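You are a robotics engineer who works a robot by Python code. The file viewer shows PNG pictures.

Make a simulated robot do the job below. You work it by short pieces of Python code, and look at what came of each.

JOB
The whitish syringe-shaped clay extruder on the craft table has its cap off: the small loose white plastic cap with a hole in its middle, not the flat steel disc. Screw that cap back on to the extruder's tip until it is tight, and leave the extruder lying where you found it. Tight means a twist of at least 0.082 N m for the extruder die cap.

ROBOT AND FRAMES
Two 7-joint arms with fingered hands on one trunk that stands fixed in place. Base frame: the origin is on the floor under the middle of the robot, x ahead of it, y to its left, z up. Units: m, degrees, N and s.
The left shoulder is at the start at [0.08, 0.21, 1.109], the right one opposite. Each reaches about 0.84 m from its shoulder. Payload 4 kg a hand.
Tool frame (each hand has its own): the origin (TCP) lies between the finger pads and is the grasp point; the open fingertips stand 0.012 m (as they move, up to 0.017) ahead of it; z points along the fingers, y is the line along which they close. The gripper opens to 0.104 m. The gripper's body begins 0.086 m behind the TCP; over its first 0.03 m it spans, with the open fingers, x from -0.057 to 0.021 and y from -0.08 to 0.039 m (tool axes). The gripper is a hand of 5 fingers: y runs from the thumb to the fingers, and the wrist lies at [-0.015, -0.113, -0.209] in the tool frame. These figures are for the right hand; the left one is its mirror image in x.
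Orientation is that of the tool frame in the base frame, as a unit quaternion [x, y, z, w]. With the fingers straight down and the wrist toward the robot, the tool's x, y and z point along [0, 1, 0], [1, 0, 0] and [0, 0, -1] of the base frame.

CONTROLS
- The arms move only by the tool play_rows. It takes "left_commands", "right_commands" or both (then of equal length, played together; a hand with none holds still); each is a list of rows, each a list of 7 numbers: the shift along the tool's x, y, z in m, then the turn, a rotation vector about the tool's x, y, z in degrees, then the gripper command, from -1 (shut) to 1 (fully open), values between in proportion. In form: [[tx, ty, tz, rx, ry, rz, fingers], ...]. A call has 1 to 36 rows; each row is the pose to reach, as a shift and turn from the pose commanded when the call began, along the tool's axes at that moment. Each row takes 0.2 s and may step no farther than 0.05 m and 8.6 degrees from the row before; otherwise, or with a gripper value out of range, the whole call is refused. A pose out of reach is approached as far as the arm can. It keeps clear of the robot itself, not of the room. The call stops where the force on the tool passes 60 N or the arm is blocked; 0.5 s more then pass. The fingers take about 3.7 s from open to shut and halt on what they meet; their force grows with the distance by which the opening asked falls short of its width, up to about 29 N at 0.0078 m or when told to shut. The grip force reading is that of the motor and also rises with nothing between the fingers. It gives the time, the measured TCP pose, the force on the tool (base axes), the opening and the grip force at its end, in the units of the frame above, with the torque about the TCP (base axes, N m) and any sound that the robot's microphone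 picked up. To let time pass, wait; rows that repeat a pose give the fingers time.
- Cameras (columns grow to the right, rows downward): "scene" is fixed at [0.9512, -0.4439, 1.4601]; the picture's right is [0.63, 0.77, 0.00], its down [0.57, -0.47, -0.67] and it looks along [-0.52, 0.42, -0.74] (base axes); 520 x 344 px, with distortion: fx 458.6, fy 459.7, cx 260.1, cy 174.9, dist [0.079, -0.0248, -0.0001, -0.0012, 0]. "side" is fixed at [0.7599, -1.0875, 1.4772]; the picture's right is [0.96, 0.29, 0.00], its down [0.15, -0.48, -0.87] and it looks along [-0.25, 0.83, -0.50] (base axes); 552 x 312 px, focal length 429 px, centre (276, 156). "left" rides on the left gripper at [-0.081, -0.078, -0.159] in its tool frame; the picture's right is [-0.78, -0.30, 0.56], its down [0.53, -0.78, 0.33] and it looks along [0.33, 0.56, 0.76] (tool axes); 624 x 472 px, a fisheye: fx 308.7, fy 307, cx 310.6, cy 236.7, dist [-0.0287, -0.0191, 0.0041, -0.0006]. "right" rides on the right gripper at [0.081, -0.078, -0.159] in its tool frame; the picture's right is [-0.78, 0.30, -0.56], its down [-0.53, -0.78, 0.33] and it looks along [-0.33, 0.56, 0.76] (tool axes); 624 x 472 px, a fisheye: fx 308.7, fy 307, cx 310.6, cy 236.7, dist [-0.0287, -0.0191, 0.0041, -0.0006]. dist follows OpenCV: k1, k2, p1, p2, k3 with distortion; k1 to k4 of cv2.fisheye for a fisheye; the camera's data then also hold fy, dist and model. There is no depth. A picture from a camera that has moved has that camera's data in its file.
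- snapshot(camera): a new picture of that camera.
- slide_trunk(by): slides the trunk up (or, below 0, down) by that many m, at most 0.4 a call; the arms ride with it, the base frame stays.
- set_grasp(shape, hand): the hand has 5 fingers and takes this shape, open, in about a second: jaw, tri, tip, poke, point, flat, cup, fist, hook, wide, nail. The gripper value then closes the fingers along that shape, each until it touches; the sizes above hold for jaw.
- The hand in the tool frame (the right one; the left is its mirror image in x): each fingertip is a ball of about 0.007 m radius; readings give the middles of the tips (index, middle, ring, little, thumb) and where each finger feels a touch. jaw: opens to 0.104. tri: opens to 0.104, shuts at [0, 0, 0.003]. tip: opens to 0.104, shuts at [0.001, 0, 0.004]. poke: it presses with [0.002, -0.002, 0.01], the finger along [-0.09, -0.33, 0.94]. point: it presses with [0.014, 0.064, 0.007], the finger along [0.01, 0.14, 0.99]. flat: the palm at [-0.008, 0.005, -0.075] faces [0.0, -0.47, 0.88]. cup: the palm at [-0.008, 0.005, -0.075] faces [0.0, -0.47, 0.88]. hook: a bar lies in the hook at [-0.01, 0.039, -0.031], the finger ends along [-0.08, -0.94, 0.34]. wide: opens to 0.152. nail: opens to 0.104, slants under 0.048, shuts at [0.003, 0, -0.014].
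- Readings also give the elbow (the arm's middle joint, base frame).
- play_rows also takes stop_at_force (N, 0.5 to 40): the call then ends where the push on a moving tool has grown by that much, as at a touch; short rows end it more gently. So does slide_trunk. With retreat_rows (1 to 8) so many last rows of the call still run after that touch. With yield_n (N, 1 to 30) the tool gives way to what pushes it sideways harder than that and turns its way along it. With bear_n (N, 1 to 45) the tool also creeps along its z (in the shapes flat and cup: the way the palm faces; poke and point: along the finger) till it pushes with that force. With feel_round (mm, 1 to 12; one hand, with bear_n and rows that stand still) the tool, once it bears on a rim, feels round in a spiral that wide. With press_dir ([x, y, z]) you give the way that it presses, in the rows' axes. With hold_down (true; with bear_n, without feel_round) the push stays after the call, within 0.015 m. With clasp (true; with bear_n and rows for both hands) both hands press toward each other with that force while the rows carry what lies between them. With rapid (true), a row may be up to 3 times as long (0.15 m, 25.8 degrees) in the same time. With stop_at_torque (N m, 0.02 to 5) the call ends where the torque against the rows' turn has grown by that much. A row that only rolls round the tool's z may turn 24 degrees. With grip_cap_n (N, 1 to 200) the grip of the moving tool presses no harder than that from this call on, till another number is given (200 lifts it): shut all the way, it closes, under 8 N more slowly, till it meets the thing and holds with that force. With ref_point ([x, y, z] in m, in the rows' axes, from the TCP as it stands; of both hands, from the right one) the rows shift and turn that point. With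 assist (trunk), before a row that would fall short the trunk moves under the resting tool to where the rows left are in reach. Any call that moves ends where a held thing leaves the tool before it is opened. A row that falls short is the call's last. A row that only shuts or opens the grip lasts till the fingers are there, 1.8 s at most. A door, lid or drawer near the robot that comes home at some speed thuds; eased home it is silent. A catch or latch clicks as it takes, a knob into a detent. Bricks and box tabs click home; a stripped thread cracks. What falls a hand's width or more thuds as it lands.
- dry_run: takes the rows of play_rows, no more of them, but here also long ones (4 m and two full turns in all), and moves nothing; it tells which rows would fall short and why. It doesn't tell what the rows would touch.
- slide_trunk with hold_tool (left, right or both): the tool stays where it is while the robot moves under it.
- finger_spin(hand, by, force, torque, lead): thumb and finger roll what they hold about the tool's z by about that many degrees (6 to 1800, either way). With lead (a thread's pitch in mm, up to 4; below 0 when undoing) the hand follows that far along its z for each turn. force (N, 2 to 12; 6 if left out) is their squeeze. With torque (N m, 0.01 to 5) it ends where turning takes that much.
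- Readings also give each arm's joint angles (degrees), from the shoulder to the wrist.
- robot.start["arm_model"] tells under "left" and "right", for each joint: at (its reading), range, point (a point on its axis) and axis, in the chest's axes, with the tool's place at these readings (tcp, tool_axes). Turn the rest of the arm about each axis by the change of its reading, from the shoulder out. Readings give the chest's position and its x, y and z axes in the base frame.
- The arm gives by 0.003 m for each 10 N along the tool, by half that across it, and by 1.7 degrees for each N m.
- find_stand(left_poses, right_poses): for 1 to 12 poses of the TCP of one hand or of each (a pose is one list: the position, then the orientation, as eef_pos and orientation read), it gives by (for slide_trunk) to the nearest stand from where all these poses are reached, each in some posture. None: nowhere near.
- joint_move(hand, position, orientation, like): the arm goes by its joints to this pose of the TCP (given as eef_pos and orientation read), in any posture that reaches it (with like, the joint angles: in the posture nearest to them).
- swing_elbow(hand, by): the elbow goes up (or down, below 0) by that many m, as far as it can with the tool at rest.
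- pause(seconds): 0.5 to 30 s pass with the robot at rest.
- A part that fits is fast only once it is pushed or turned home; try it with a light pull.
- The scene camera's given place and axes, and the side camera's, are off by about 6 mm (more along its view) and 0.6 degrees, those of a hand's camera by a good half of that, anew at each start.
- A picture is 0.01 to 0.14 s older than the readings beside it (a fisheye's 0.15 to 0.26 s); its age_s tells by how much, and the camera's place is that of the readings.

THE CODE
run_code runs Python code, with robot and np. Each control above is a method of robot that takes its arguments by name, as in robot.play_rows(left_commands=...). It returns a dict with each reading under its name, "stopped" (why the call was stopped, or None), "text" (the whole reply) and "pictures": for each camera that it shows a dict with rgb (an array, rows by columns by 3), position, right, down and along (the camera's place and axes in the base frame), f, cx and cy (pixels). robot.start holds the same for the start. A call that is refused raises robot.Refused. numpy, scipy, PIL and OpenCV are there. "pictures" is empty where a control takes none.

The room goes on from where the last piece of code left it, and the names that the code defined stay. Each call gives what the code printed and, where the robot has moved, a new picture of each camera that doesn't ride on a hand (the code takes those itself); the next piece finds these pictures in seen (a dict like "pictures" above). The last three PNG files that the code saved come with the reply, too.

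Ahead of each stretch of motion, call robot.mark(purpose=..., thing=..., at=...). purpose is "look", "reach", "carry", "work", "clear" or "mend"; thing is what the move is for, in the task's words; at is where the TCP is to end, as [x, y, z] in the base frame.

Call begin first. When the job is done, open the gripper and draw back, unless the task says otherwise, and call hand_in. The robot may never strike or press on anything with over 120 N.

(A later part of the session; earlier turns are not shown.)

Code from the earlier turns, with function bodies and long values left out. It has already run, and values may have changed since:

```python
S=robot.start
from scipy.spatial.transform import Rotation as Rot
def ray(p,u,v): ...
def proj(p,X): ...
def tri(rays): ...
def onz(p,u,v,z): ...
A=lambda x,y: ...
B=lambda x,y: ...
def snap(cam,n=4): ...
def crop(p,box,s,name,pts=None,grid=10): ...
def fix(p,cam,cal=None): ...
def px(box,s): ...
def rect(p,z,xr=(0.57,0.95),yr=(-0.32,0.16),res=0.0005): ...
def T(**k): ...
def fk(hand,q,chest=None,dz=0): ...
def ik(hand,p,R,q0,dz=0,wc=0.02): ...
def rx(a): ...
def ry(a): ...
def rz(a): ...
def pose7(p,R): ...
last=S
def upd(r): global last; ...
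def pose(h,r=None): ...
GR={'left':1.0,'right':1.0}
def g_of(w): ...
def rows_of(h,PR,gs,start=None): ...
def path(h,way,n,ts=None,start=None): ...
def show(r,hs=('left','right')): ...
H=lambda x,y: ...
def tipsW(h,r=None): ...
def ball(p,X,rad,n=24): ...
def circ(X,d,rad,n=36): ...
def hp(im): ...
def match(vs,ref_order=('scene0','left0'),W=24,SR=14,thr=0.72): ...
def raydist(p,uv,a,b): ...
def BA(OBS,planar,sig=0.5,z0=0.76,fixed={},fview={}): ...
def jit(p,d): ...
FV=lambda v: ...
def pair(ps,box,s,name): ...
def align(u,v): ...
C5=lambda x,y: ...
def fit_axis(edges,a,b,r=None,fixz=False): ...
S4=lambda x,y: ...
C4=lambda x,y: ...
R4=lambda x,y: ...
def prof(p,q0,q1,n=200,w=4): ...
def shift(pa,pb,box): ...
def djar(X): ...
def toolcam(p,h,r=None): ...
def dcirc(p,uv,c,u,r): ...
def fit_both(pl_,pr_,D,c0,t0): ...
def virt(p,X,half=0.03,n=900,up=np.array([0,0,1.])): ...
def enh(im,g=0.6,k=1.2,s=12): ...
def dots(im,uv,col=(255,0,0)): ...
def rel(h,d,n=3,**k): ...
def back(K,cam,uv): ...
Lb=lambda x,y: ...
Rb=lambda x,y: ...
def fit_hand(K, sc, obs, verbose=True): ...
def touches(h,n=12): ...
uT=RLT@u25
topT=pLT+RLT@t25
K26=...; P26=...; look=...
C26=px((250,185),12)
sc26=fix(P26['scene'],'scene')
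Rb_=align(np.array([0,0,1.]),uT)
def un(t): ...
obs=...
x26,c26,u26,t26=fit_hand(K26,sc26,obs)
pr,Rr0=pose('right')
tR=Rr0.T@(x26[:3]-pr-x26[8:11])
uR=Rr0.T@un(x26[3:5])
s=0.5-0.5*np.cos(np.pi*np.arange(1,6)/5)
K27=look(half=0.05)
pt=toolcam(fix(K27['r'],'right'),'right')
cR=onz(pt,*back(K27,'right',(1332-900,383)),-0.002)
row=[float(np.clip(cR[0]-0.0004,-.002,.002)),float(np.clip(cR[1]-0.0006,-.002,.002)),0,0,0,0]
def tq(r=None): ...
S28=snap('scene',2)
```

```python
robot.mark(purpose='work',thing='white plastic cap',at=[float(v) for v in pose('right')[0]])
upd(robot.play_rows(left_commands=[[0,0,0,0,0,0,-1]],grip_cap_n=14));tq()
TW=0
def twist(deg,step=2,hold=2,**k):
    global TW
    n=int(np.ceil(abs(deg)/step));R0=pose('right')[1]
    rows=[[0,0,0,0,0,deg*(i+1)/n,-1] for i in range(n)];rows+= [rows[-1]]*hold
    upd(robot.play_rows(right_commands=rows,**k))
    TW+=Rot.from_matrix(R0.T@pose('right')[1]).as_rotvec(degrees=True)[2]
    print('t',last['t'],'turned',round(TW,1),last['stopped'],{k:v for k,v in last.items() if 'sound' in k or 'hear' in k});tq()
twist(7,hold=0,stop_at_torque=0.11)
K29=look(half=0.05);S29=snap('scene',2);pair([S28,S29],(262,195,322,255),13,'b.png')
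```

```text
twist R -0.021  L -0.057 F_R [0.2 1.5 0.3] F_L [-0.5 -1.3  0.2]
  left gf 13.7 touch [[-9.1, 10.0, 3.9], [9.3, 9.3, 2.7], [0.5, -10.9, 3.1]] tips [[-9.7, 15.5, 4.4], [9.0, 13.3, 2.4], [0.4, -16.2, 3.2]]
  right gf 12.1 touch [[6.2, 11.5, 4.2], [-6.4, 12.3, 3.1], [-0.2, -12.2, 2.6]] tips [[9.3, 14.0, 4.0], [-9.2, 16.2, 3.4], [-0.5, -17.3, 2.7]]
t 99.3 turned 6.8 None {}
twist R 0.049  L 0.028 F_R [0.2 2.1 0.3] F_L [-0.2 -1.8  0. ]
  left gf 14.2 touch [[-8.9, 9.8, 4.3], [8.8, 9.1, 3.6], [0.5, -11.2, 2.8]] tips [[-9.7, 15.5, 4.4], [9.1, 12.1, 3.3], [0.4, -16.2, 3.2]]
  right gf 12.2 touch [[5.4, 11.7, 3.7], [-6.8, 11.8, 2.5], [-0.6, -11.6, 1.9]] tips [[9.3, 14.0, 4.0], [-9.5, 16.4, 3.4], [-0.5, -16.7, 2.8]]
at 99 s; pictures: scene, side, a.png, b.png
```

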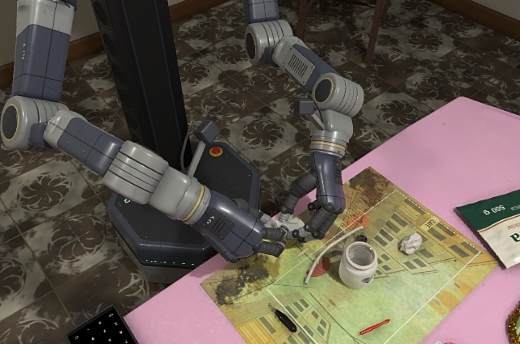

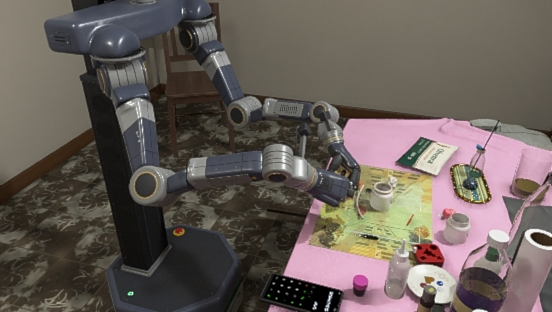

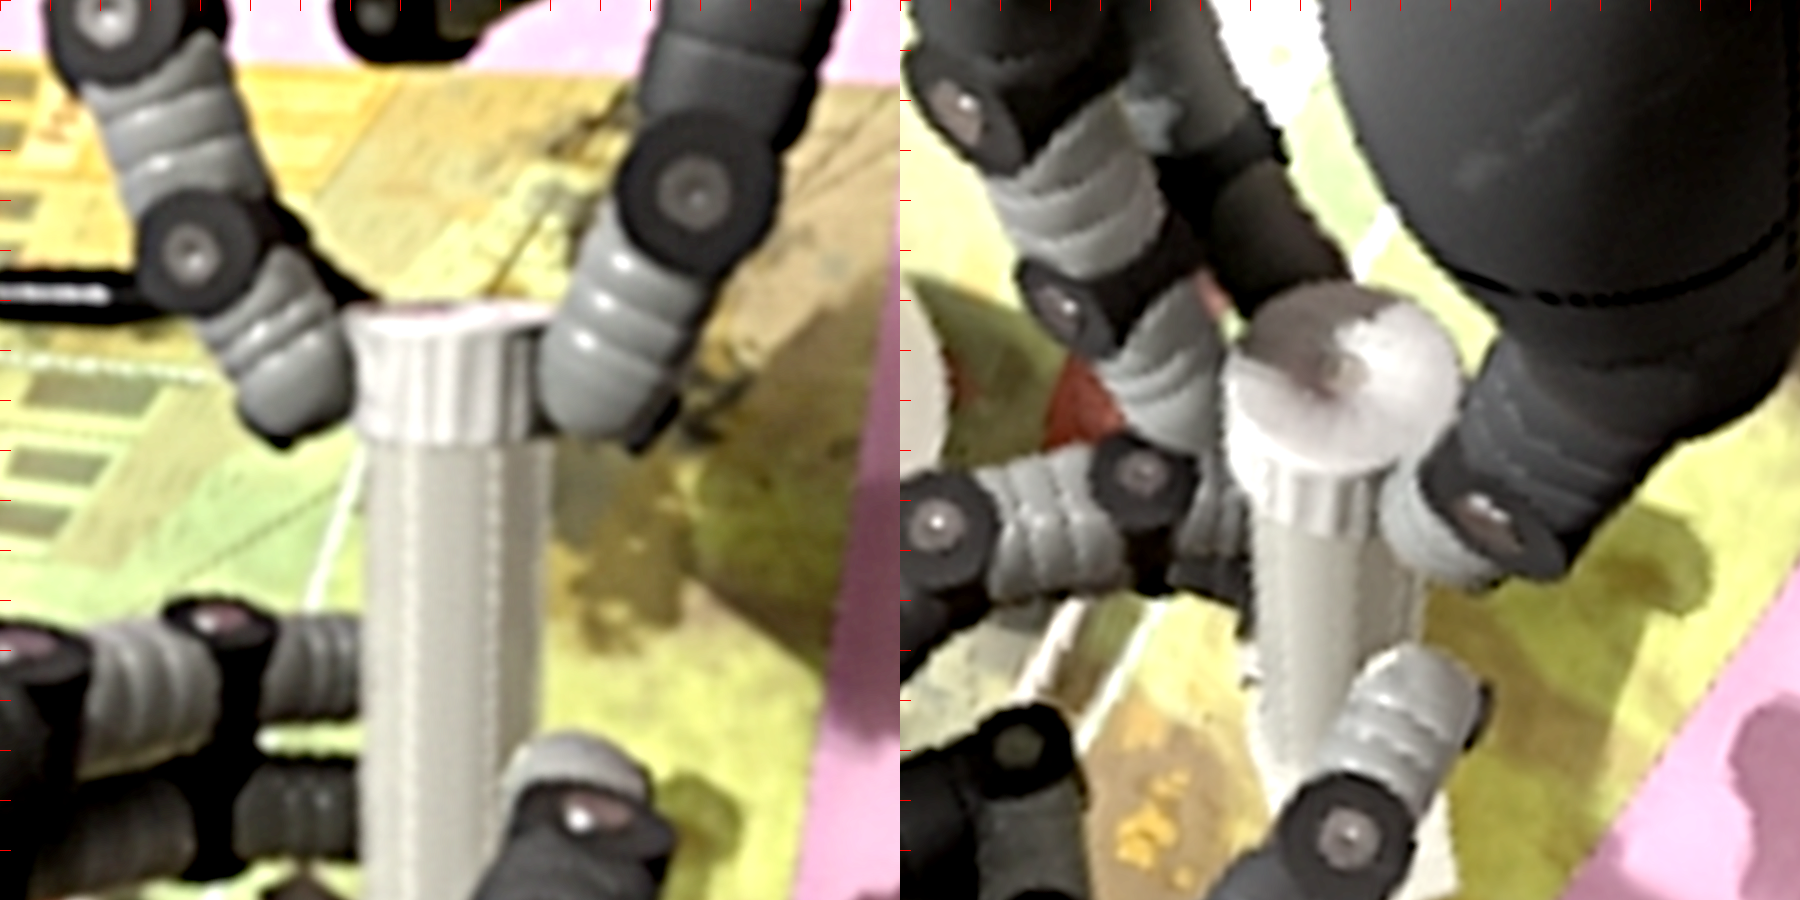

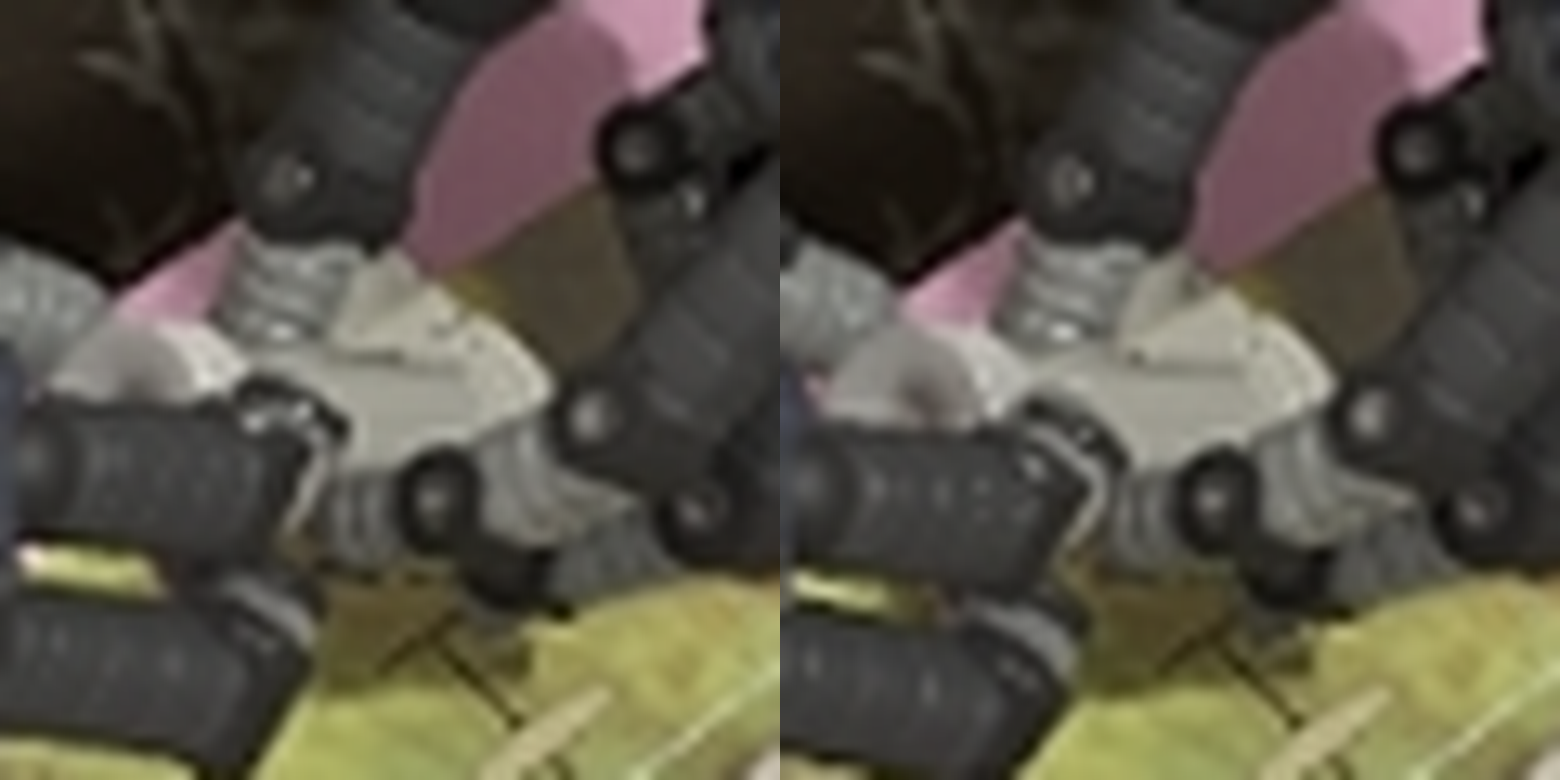

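```python
def twist(deg,step=2,hold=0,d=(0,0,0),**k):
    global TW
    n=int(np.ceil(abs(deg)/step));R0=pose('right')[1]
    rows=[[*[float(v*(i+1)/n) for v in d],0,0,deg*(i+1)/n,-1] for i in range(n)];rows+= [rows[-1]]*hold
    upd(robot.play_rows(right_commands=rows,**k))
    TW+=Rot.from_matrix(R0.T@pose('right')[1]).as_rotvec(degrees=True)[2]
    print('t',last['t'],'turned',round(TW,1),last['stopped'],{k:v for k,v in last.items() if k not in S and 'touch' not in k and 'allow' not in k});tq()
twist(7,d=(0,0.0006,0),stop_at_torque=0.09)
K30=look(half=0.05);S30=snap('scene',2);pair([S28,S30],(262,195,322,255),13,'b.png')
```

```text
t 100.3 turned 13.6 None {}
twist R 0.042  L 0.079 F_R [0.1 1.5 0.2] F_L [-0.1 -1.5 -0.1]
  left gf 13.6 touch [[-9.3, 9.9, 4.3], [9.3, 9.6, 3.6], [0.0, -11.5, 3.0]] tips [[-9.7, 15.5, 4.4], [9.6, 13.8, 4.3], [0.4, -16.2, 3.2]]
  right gf 12.1 touch [[5.3, 12.2, 3.5], [-7.3, 11.9, 4.7], [-1.7, -12.5, 2.1]] tips [[7.8, 14.5, 3.6], [-9.5, 16.4, 3.4], [-1.6, -16.9, 2.5]]
at 100 s; pictures: scene, side, a.png, b.png
```

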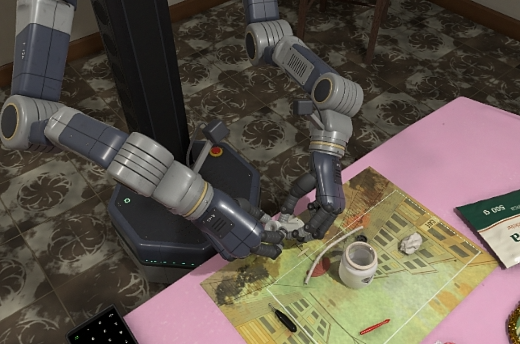

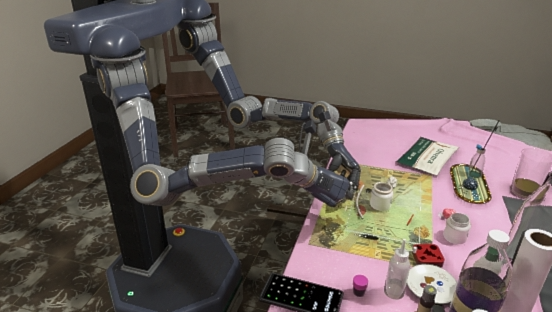

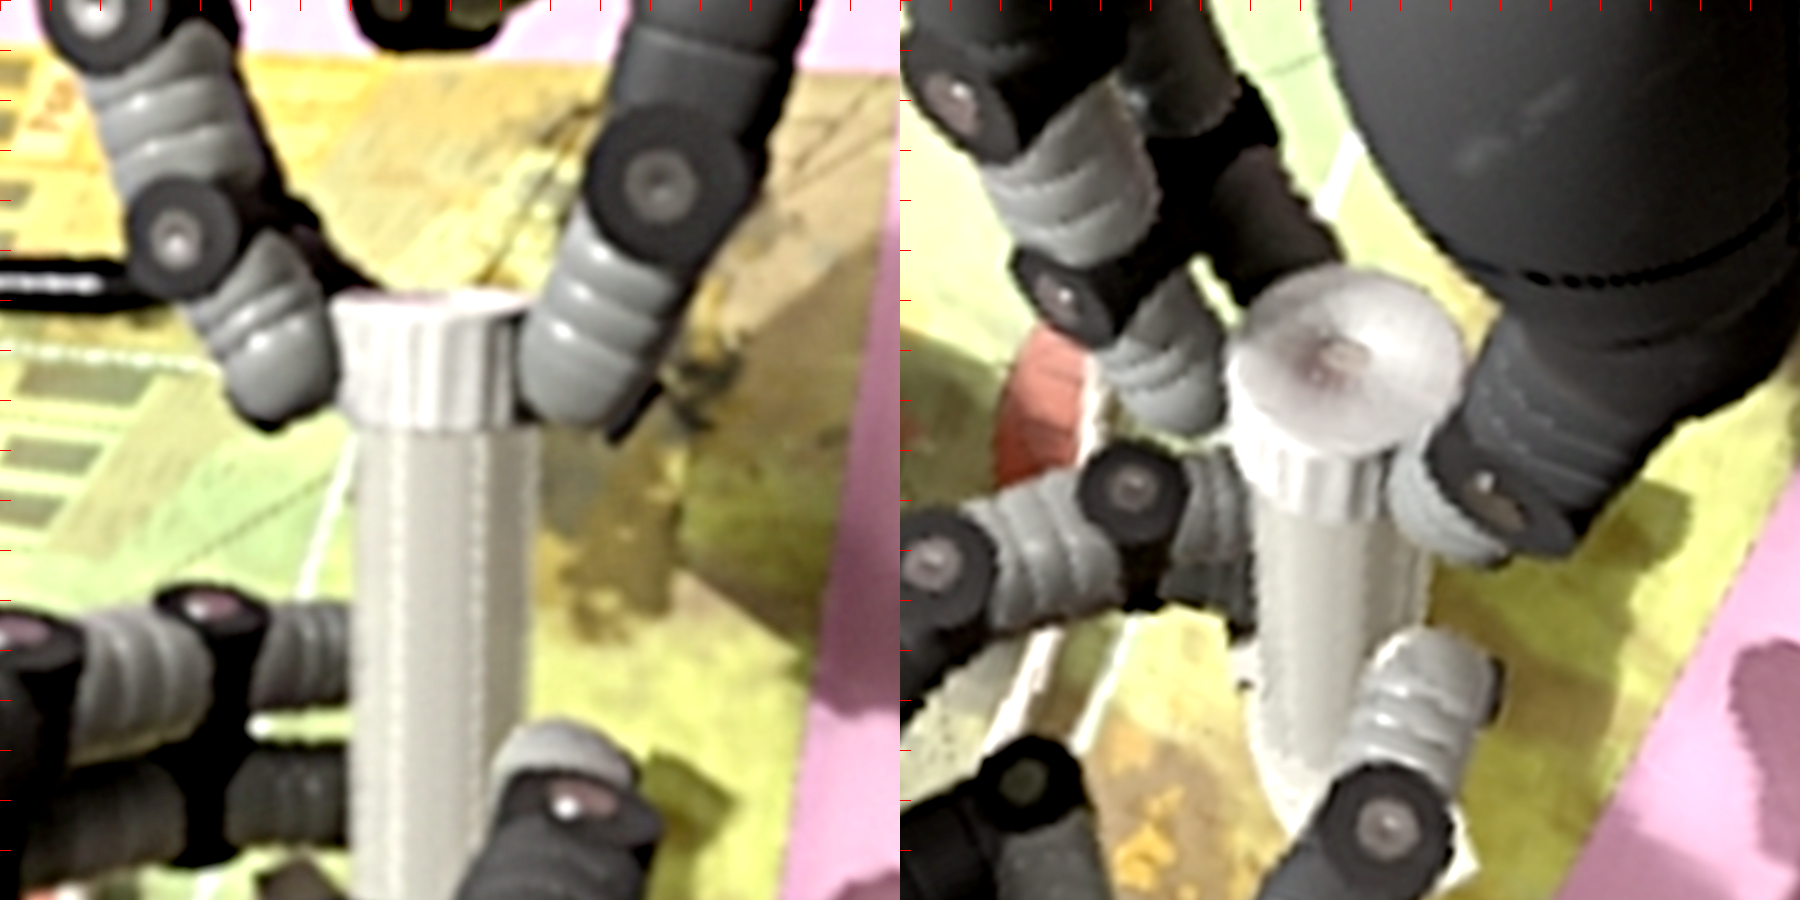

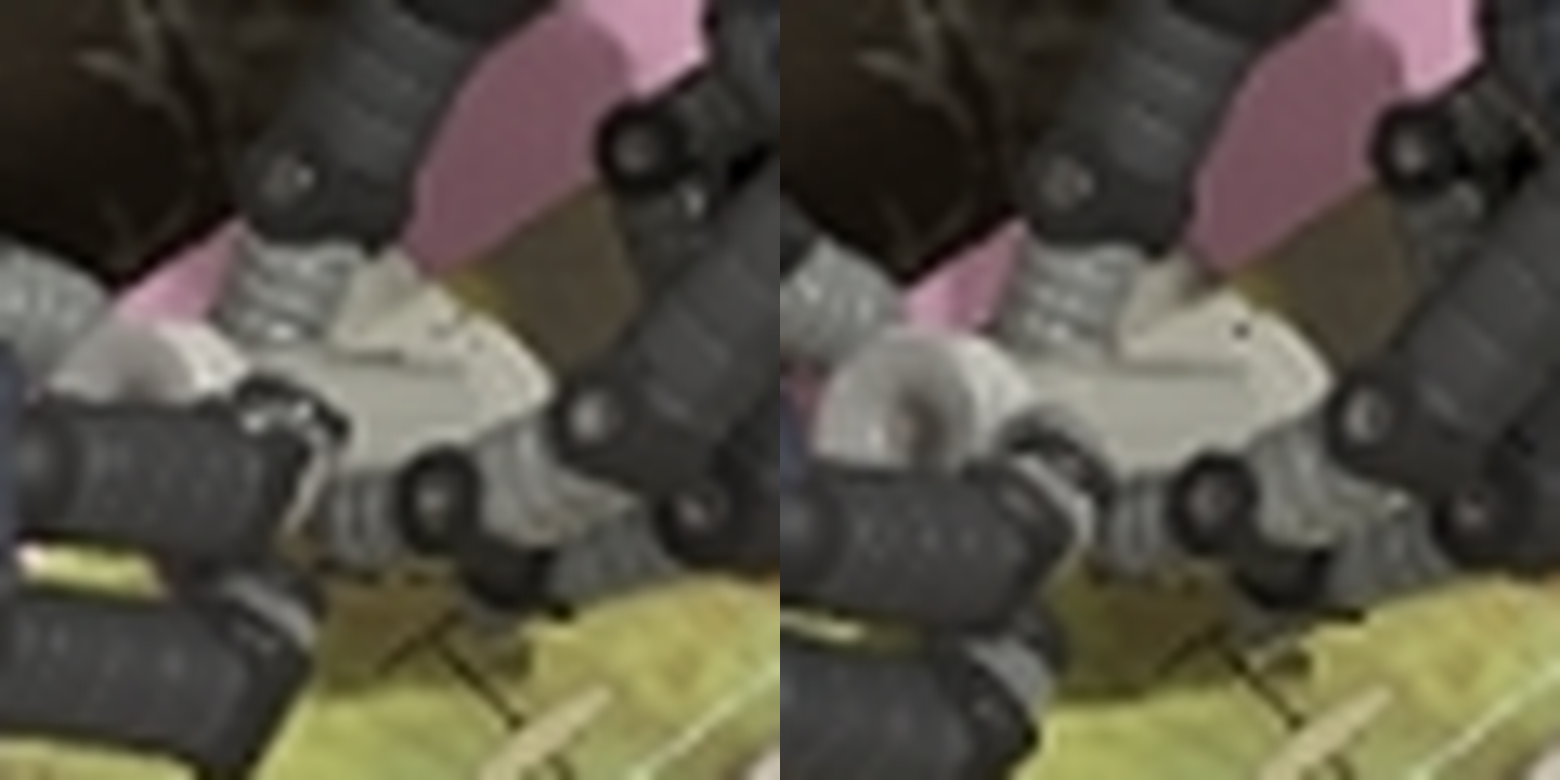

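```python
def twv(r=None):
    r=r or last;ax=pose('right',r)[1][:,2]
    return 0.5*(np.array(r['left_torque'])-np.array(r['right_torque']))@ax
def safe():
    tl=last.get('left_touch');tr=last.get('right_touch')
    if not tl or not tr or not all(tl[i] and tr[i] for i in(0,1,4)): return False
    zf=(tl[0][2]+tl[1][2])/2;zt=tl[4][2]
    return abs((zf+zt)/2-0.0035)<0.0012 and abs(zf-zt-0.001)<0.003 and np.linalg.norm(last['right_ft_force'])<4
for i in range(2):
    twist(8,stop_at_torque=0.07)
    if last['stopped'] or not safe() or twv()>0.10: break
K31=look(half=0.05);S31=snap('scene',2);pair([S28,S31],(262,195,322,255),13,'b.png')
```

```text
t 101.4 turned 21.9 None {}
twist R 0.119  L 0.127 F_R [ 1.2  1.4 -0.4] F_L [-1.2 -2.7  1.4]
  left gf 14.2 touch [[-9.0, 9.6, 4.3], [9.5, 10.4, 4.0], [1.0, -11.6, 3.2]] tips [[-9.7, 15.5, 4.4], [9.6, 13.8, 4.3], [1.0, -15.8, 3.0]]
  right gf 12.1 touch [[5.8, 9.5, 4.2], [-7.6, 12.2, 3.4], [-1.4, -11.7, 1.4]] tips [[7.8, 14.5, 3.6], [-9.5, 16.4, 3.4], [-0.5, -17.5, 3.7]]
at 101 s; pictures: scene, side, a.png, b.png
```

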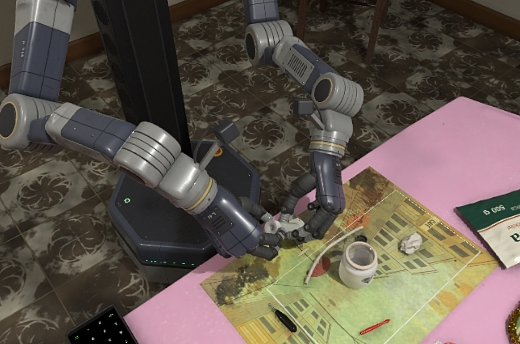

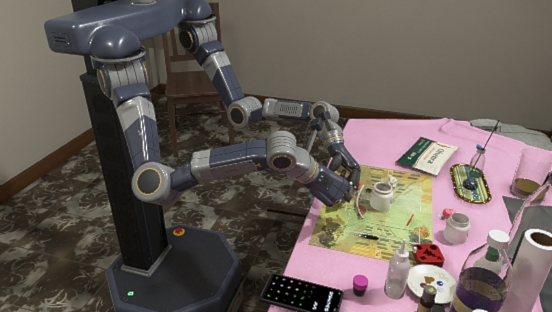

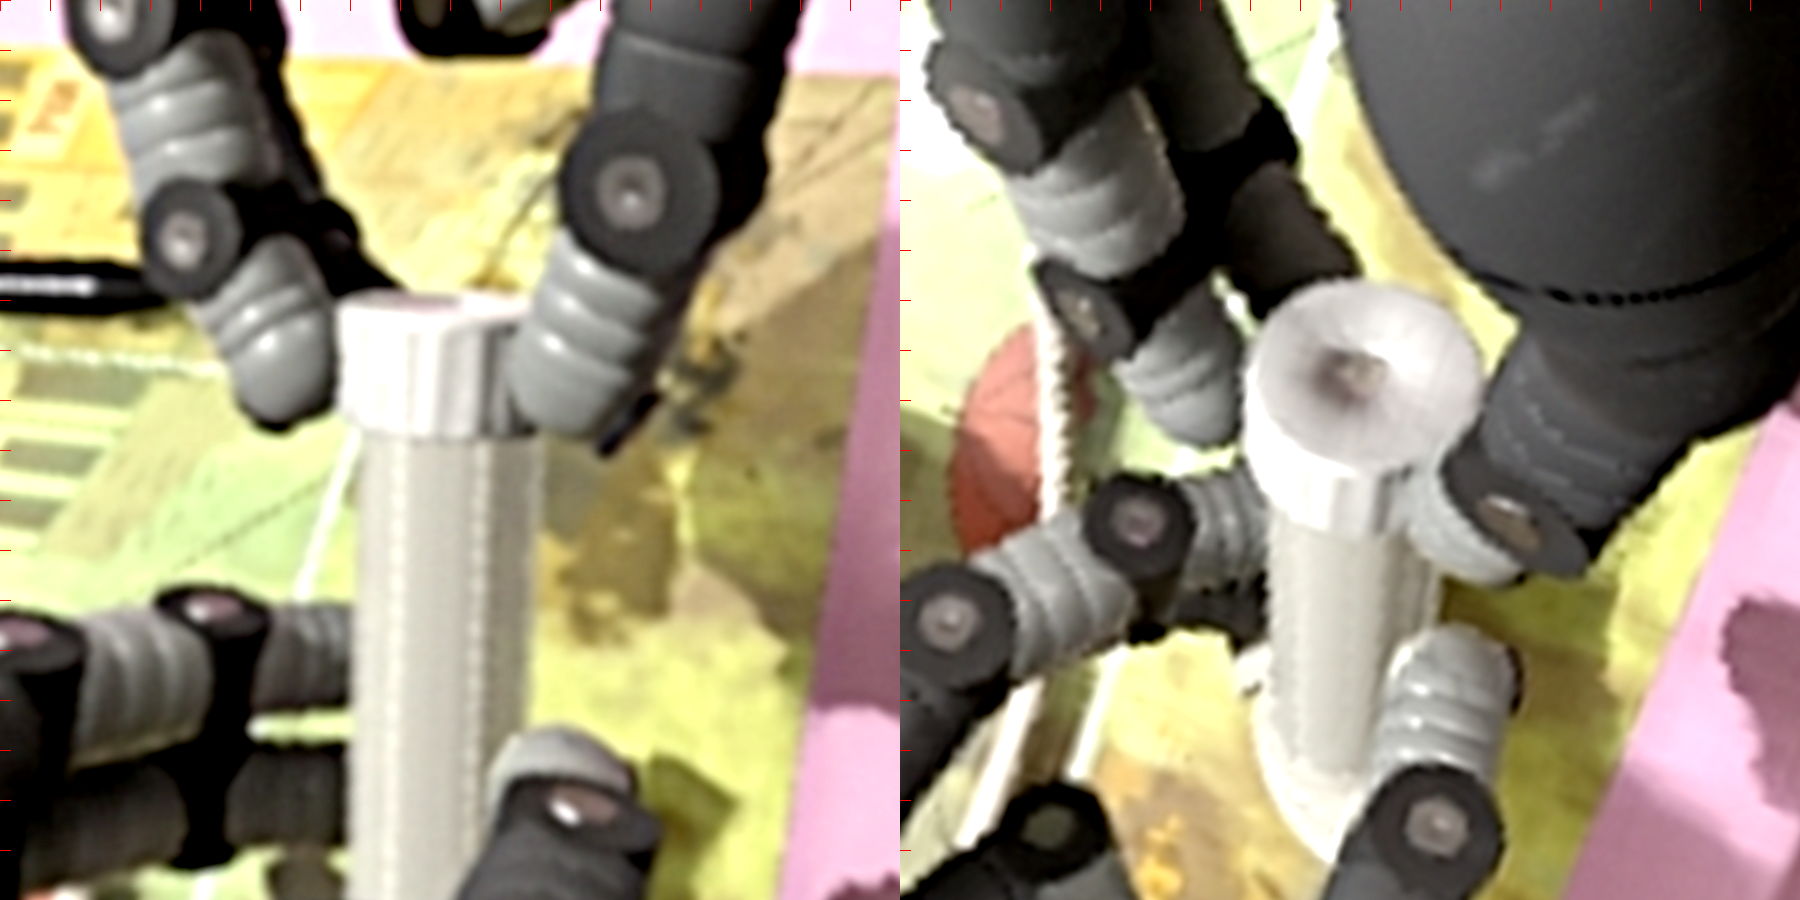

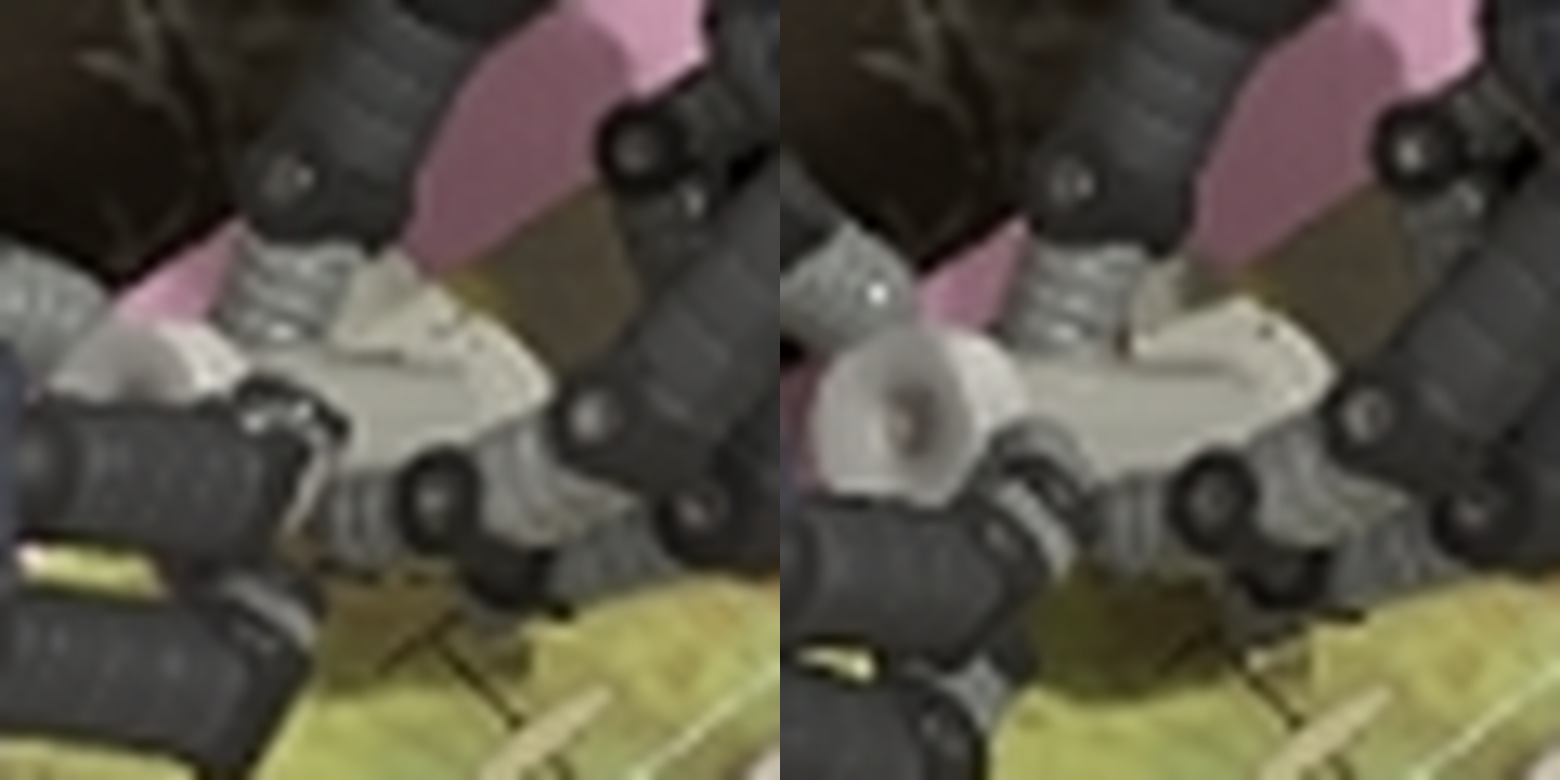

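```python
def avg(n=4):
    v=[]
    for _ in range(n):
        upd(robot.pause(seconds=0.5));ax=pose('right')[1][:,2]
        v.append([-np.array(last['right_torque'])@ax,np.array(last['left_torque'])@ax])
    v=np.array(v);print(v.T.round(3),'mean',v.mean().round(3),'+-',round(0.02/np.sqrt(v.size),3));tq();return v
v=avg()
```

```text
[[0.093 0.12  0.106 0.107]
 [0.15  0.119 0.107 0.077]] mean 0.11 +- 0.007
twist R 0.107  L 0.077 F_R [0.7 1.  0.1] F_L [-0.5 -1.2  0.4]
  left gf 13.6 touch [[-8.8, 10.4, 3.7], [11.4, 8.2, 3.8], [0.4, -11.3, 2.8]] tips [[-9.7, 15.5, 4.4], [10.6, 14.1, 4.7], [1.0, -15.8, 3.0]]
  right gf 12.2 touch [[6.2, 9.8, 4.5], [-7.1, 11.7, 4.4], [0.6, -11.7, 3.0]] tips [[7.8, 14.5, 3.6], [-9.5, 16.4, 3.4], [-0.5, -17.5, 3.7]]
at 103 s; pictures: scene, side
```

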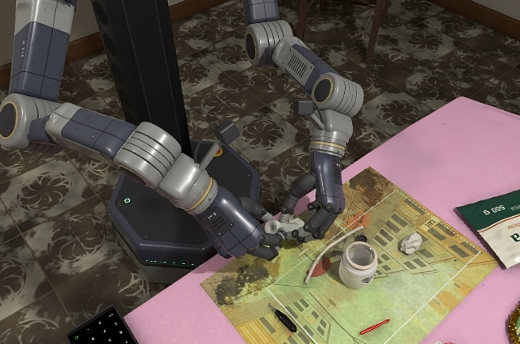

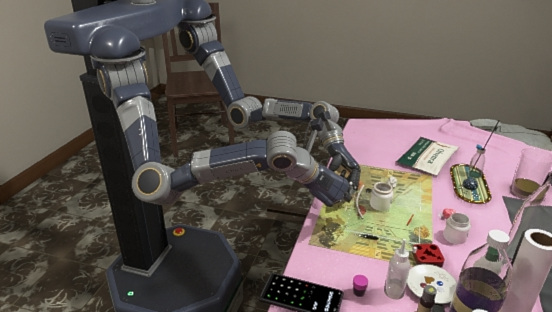

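```python
twist(3,step=1.5,stop_at_torque=0.06)
if safe(): v=avg(2)
K32=look(half=0.05);S32=snap('scene',2);pair([S31,S32],(262,195,322,255),13,'b.png')
```

```text
t 104.2 turned 24.8 None {}
twist R 0.020  L 0.022 F_R [1.4 1.  0. ] F_L [ 0.1 -2.   0.5]
  left gf 14.1 touch [[-8.7, 10.4, 3.8], [9.8, 8.9, 3.8], [1.2, -10.9, 2.7]] tips [[-9.7, 15.5, 4.4], [10.6, 14.1, 4.7], [1.0, -15.8, 3.0]]
  right gf 12.3 touch [[5.7, 9.1, 4.1], [-6.5, 11.6, 4.0], [0.3, -12.2, 3.1]] tips [[8.2, 13.7, 3.9], [-9.5, 16.4, 3.4], [1.6, -17.3, 2.7]]
[[0.056 0.058]
 [0.072 0.029]] mean 0.054 +- 0.01
twist R 0.058  L 0.029 F_R [0.7 1.  0.3] F_L [-0.  -1.   0.3]
  left gf 14.4 touch [[-9.1, 10.5, 3.8], [10.4, 8.7, 3.9], [1.1, -11.0, 2.9]] tips [[-9.7, 15.5, 4.4], [9.4, 13.0, 3.0], [1.0, -15.8, 3.0]]
  right gf 11.8 touch [[4.7, 8.9, 3.7], [-7.5, 12.3, 4.3], [1.0, -10.9, 3.3]] tips [[7.9, 11.4, 3.3], [-8.0, 17.6, 4.0], [3.0, -16.9, 3.7]]
at 105 s; pictures: scene, side, a.png, b.png
```

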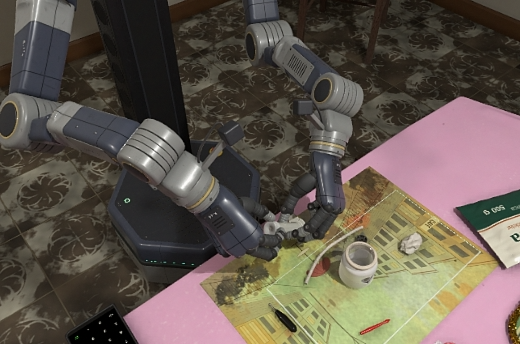

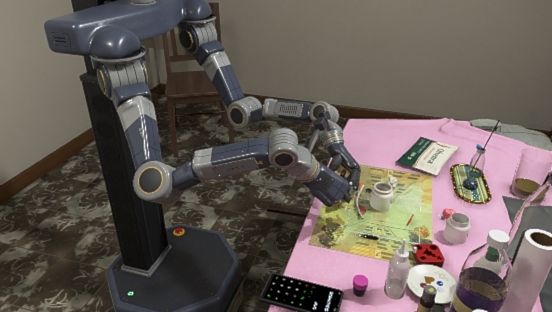

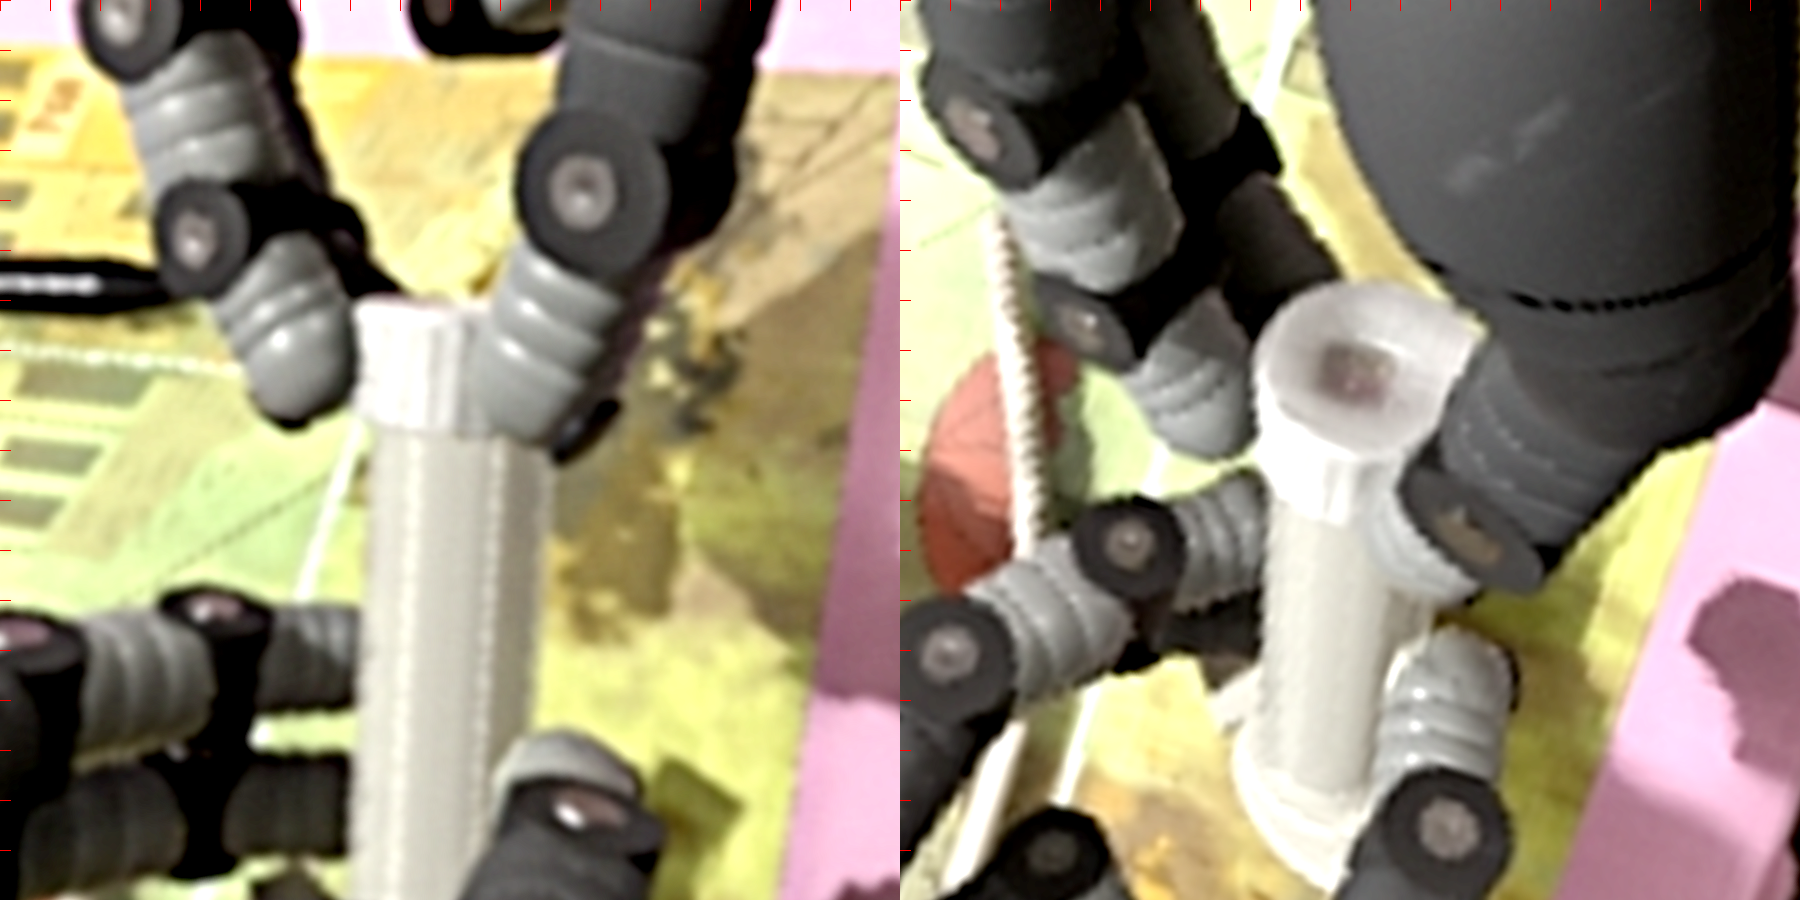

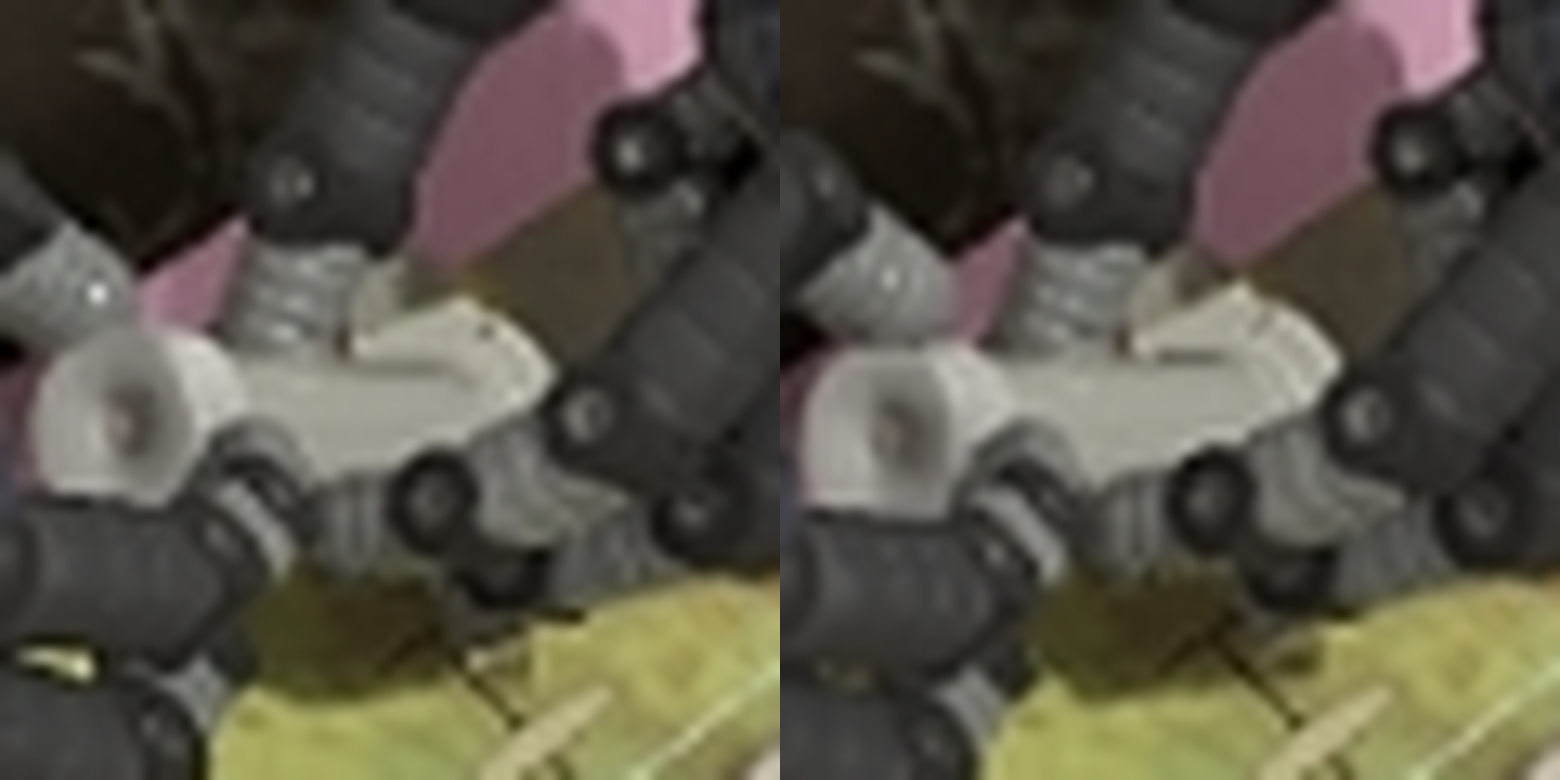

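```python
print([l for l in last['text'].split('\n') if not l.startswith(('left','right','chest','trunk'))])
p0,R0=pose('right')
GR['right']=g_of(0.055)
tgt=p0+R0@[0,0,-0.04]
robot.mark(purpose='clear',thing='white plastic cap',at=[float(v) for v in tgt])
PRr=[(p0,R0)]*2+path('right',[(tgt,R0)],5)
upd(robot.play_rows(left_commands=[[0,0,0,0,0,0,-1]]*7,right_commands=rows_of('right',PRr,[g_of(0.036)]*2+[GR['right']]*5),grip_cap_n=10));show(last);tq()
XC=topT-0.04*uT
K33=look(half=0.07);S33=snap('scene',3);crop(S33,(250,185,325,260),12,'b.png')
```

```text
['t: 105.2']
t 107.7 stopped None
left [0.6339, -0.1272, 0.8126] [0.68, 0.623, -0.319, 0.221] F [0.5, 0.0, -0.4] T [-0.02, 0.03, 0.02] w 0.0149 gf 10.1 q [-21.8, 47.8, 5.6, 51.9, 29.0, -58.2, 20.7]
   tips [[-0.0097, 0.0155, 0.0044], [0.008, 0.0127, 0.0035], [0.0255, -0.0038, -0.0664], [0.037, -0.0042, -0.071], [-0.001, -0.0172, 0.0026]]
right [0.6356, -0.193, 0.8767] [0.765, 0.522, 0.197, -0.323] F [0.3, 0.1, 0.2] T [-0.03, 0.0, 0.0] w 0.0546 gf 0.0 q [40.9, 58.0, -51.3, 71.0, 63.3, -71.3, 45.4]
   tips [[0.0082, 0.0354, 0.0047], [-0.0087, 0.0353, 0.0047], [-0.0249, -0.0073, -0.0553], [-0.0363, -0.008, -0.0621], [-0.0003, -0.036, 0.0032]]
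{'left_touch': [[-0.0085, 0.0108, 0.0048], [0.0072, 0.0076, 0.0043], None, None, [-0.0001, -0.012, 0.003]], "left joints allow a turn about the tool's z of": [60.0, -70.0], "right joints allow a turn about the tool's z of": [90.0, -90.0]}
twist R -0.001  L 0.007 F_R [ 0.3  0.2 -0.1] F_L [0.3 0.5 0.2]
  left gf 10.1 touch [[-8.5, 10.8, 4.8], [7.2, 7.6, 4.3], [-0.1, -12.0, 3.0]] tips [[-9.7, 15.5, 4.4], [8.0, 12.7, 3.5], [-1.0, -17.2, 2.6]]
  right gf 0.0 touch [None, None, None] tips [[8.2, 35.4, 4.7], [-8.7, 35.3, 4.7], [-0.3, -36.0, 3.2]]
at 108 s; pictures: scene, side, a.png, b.png
```

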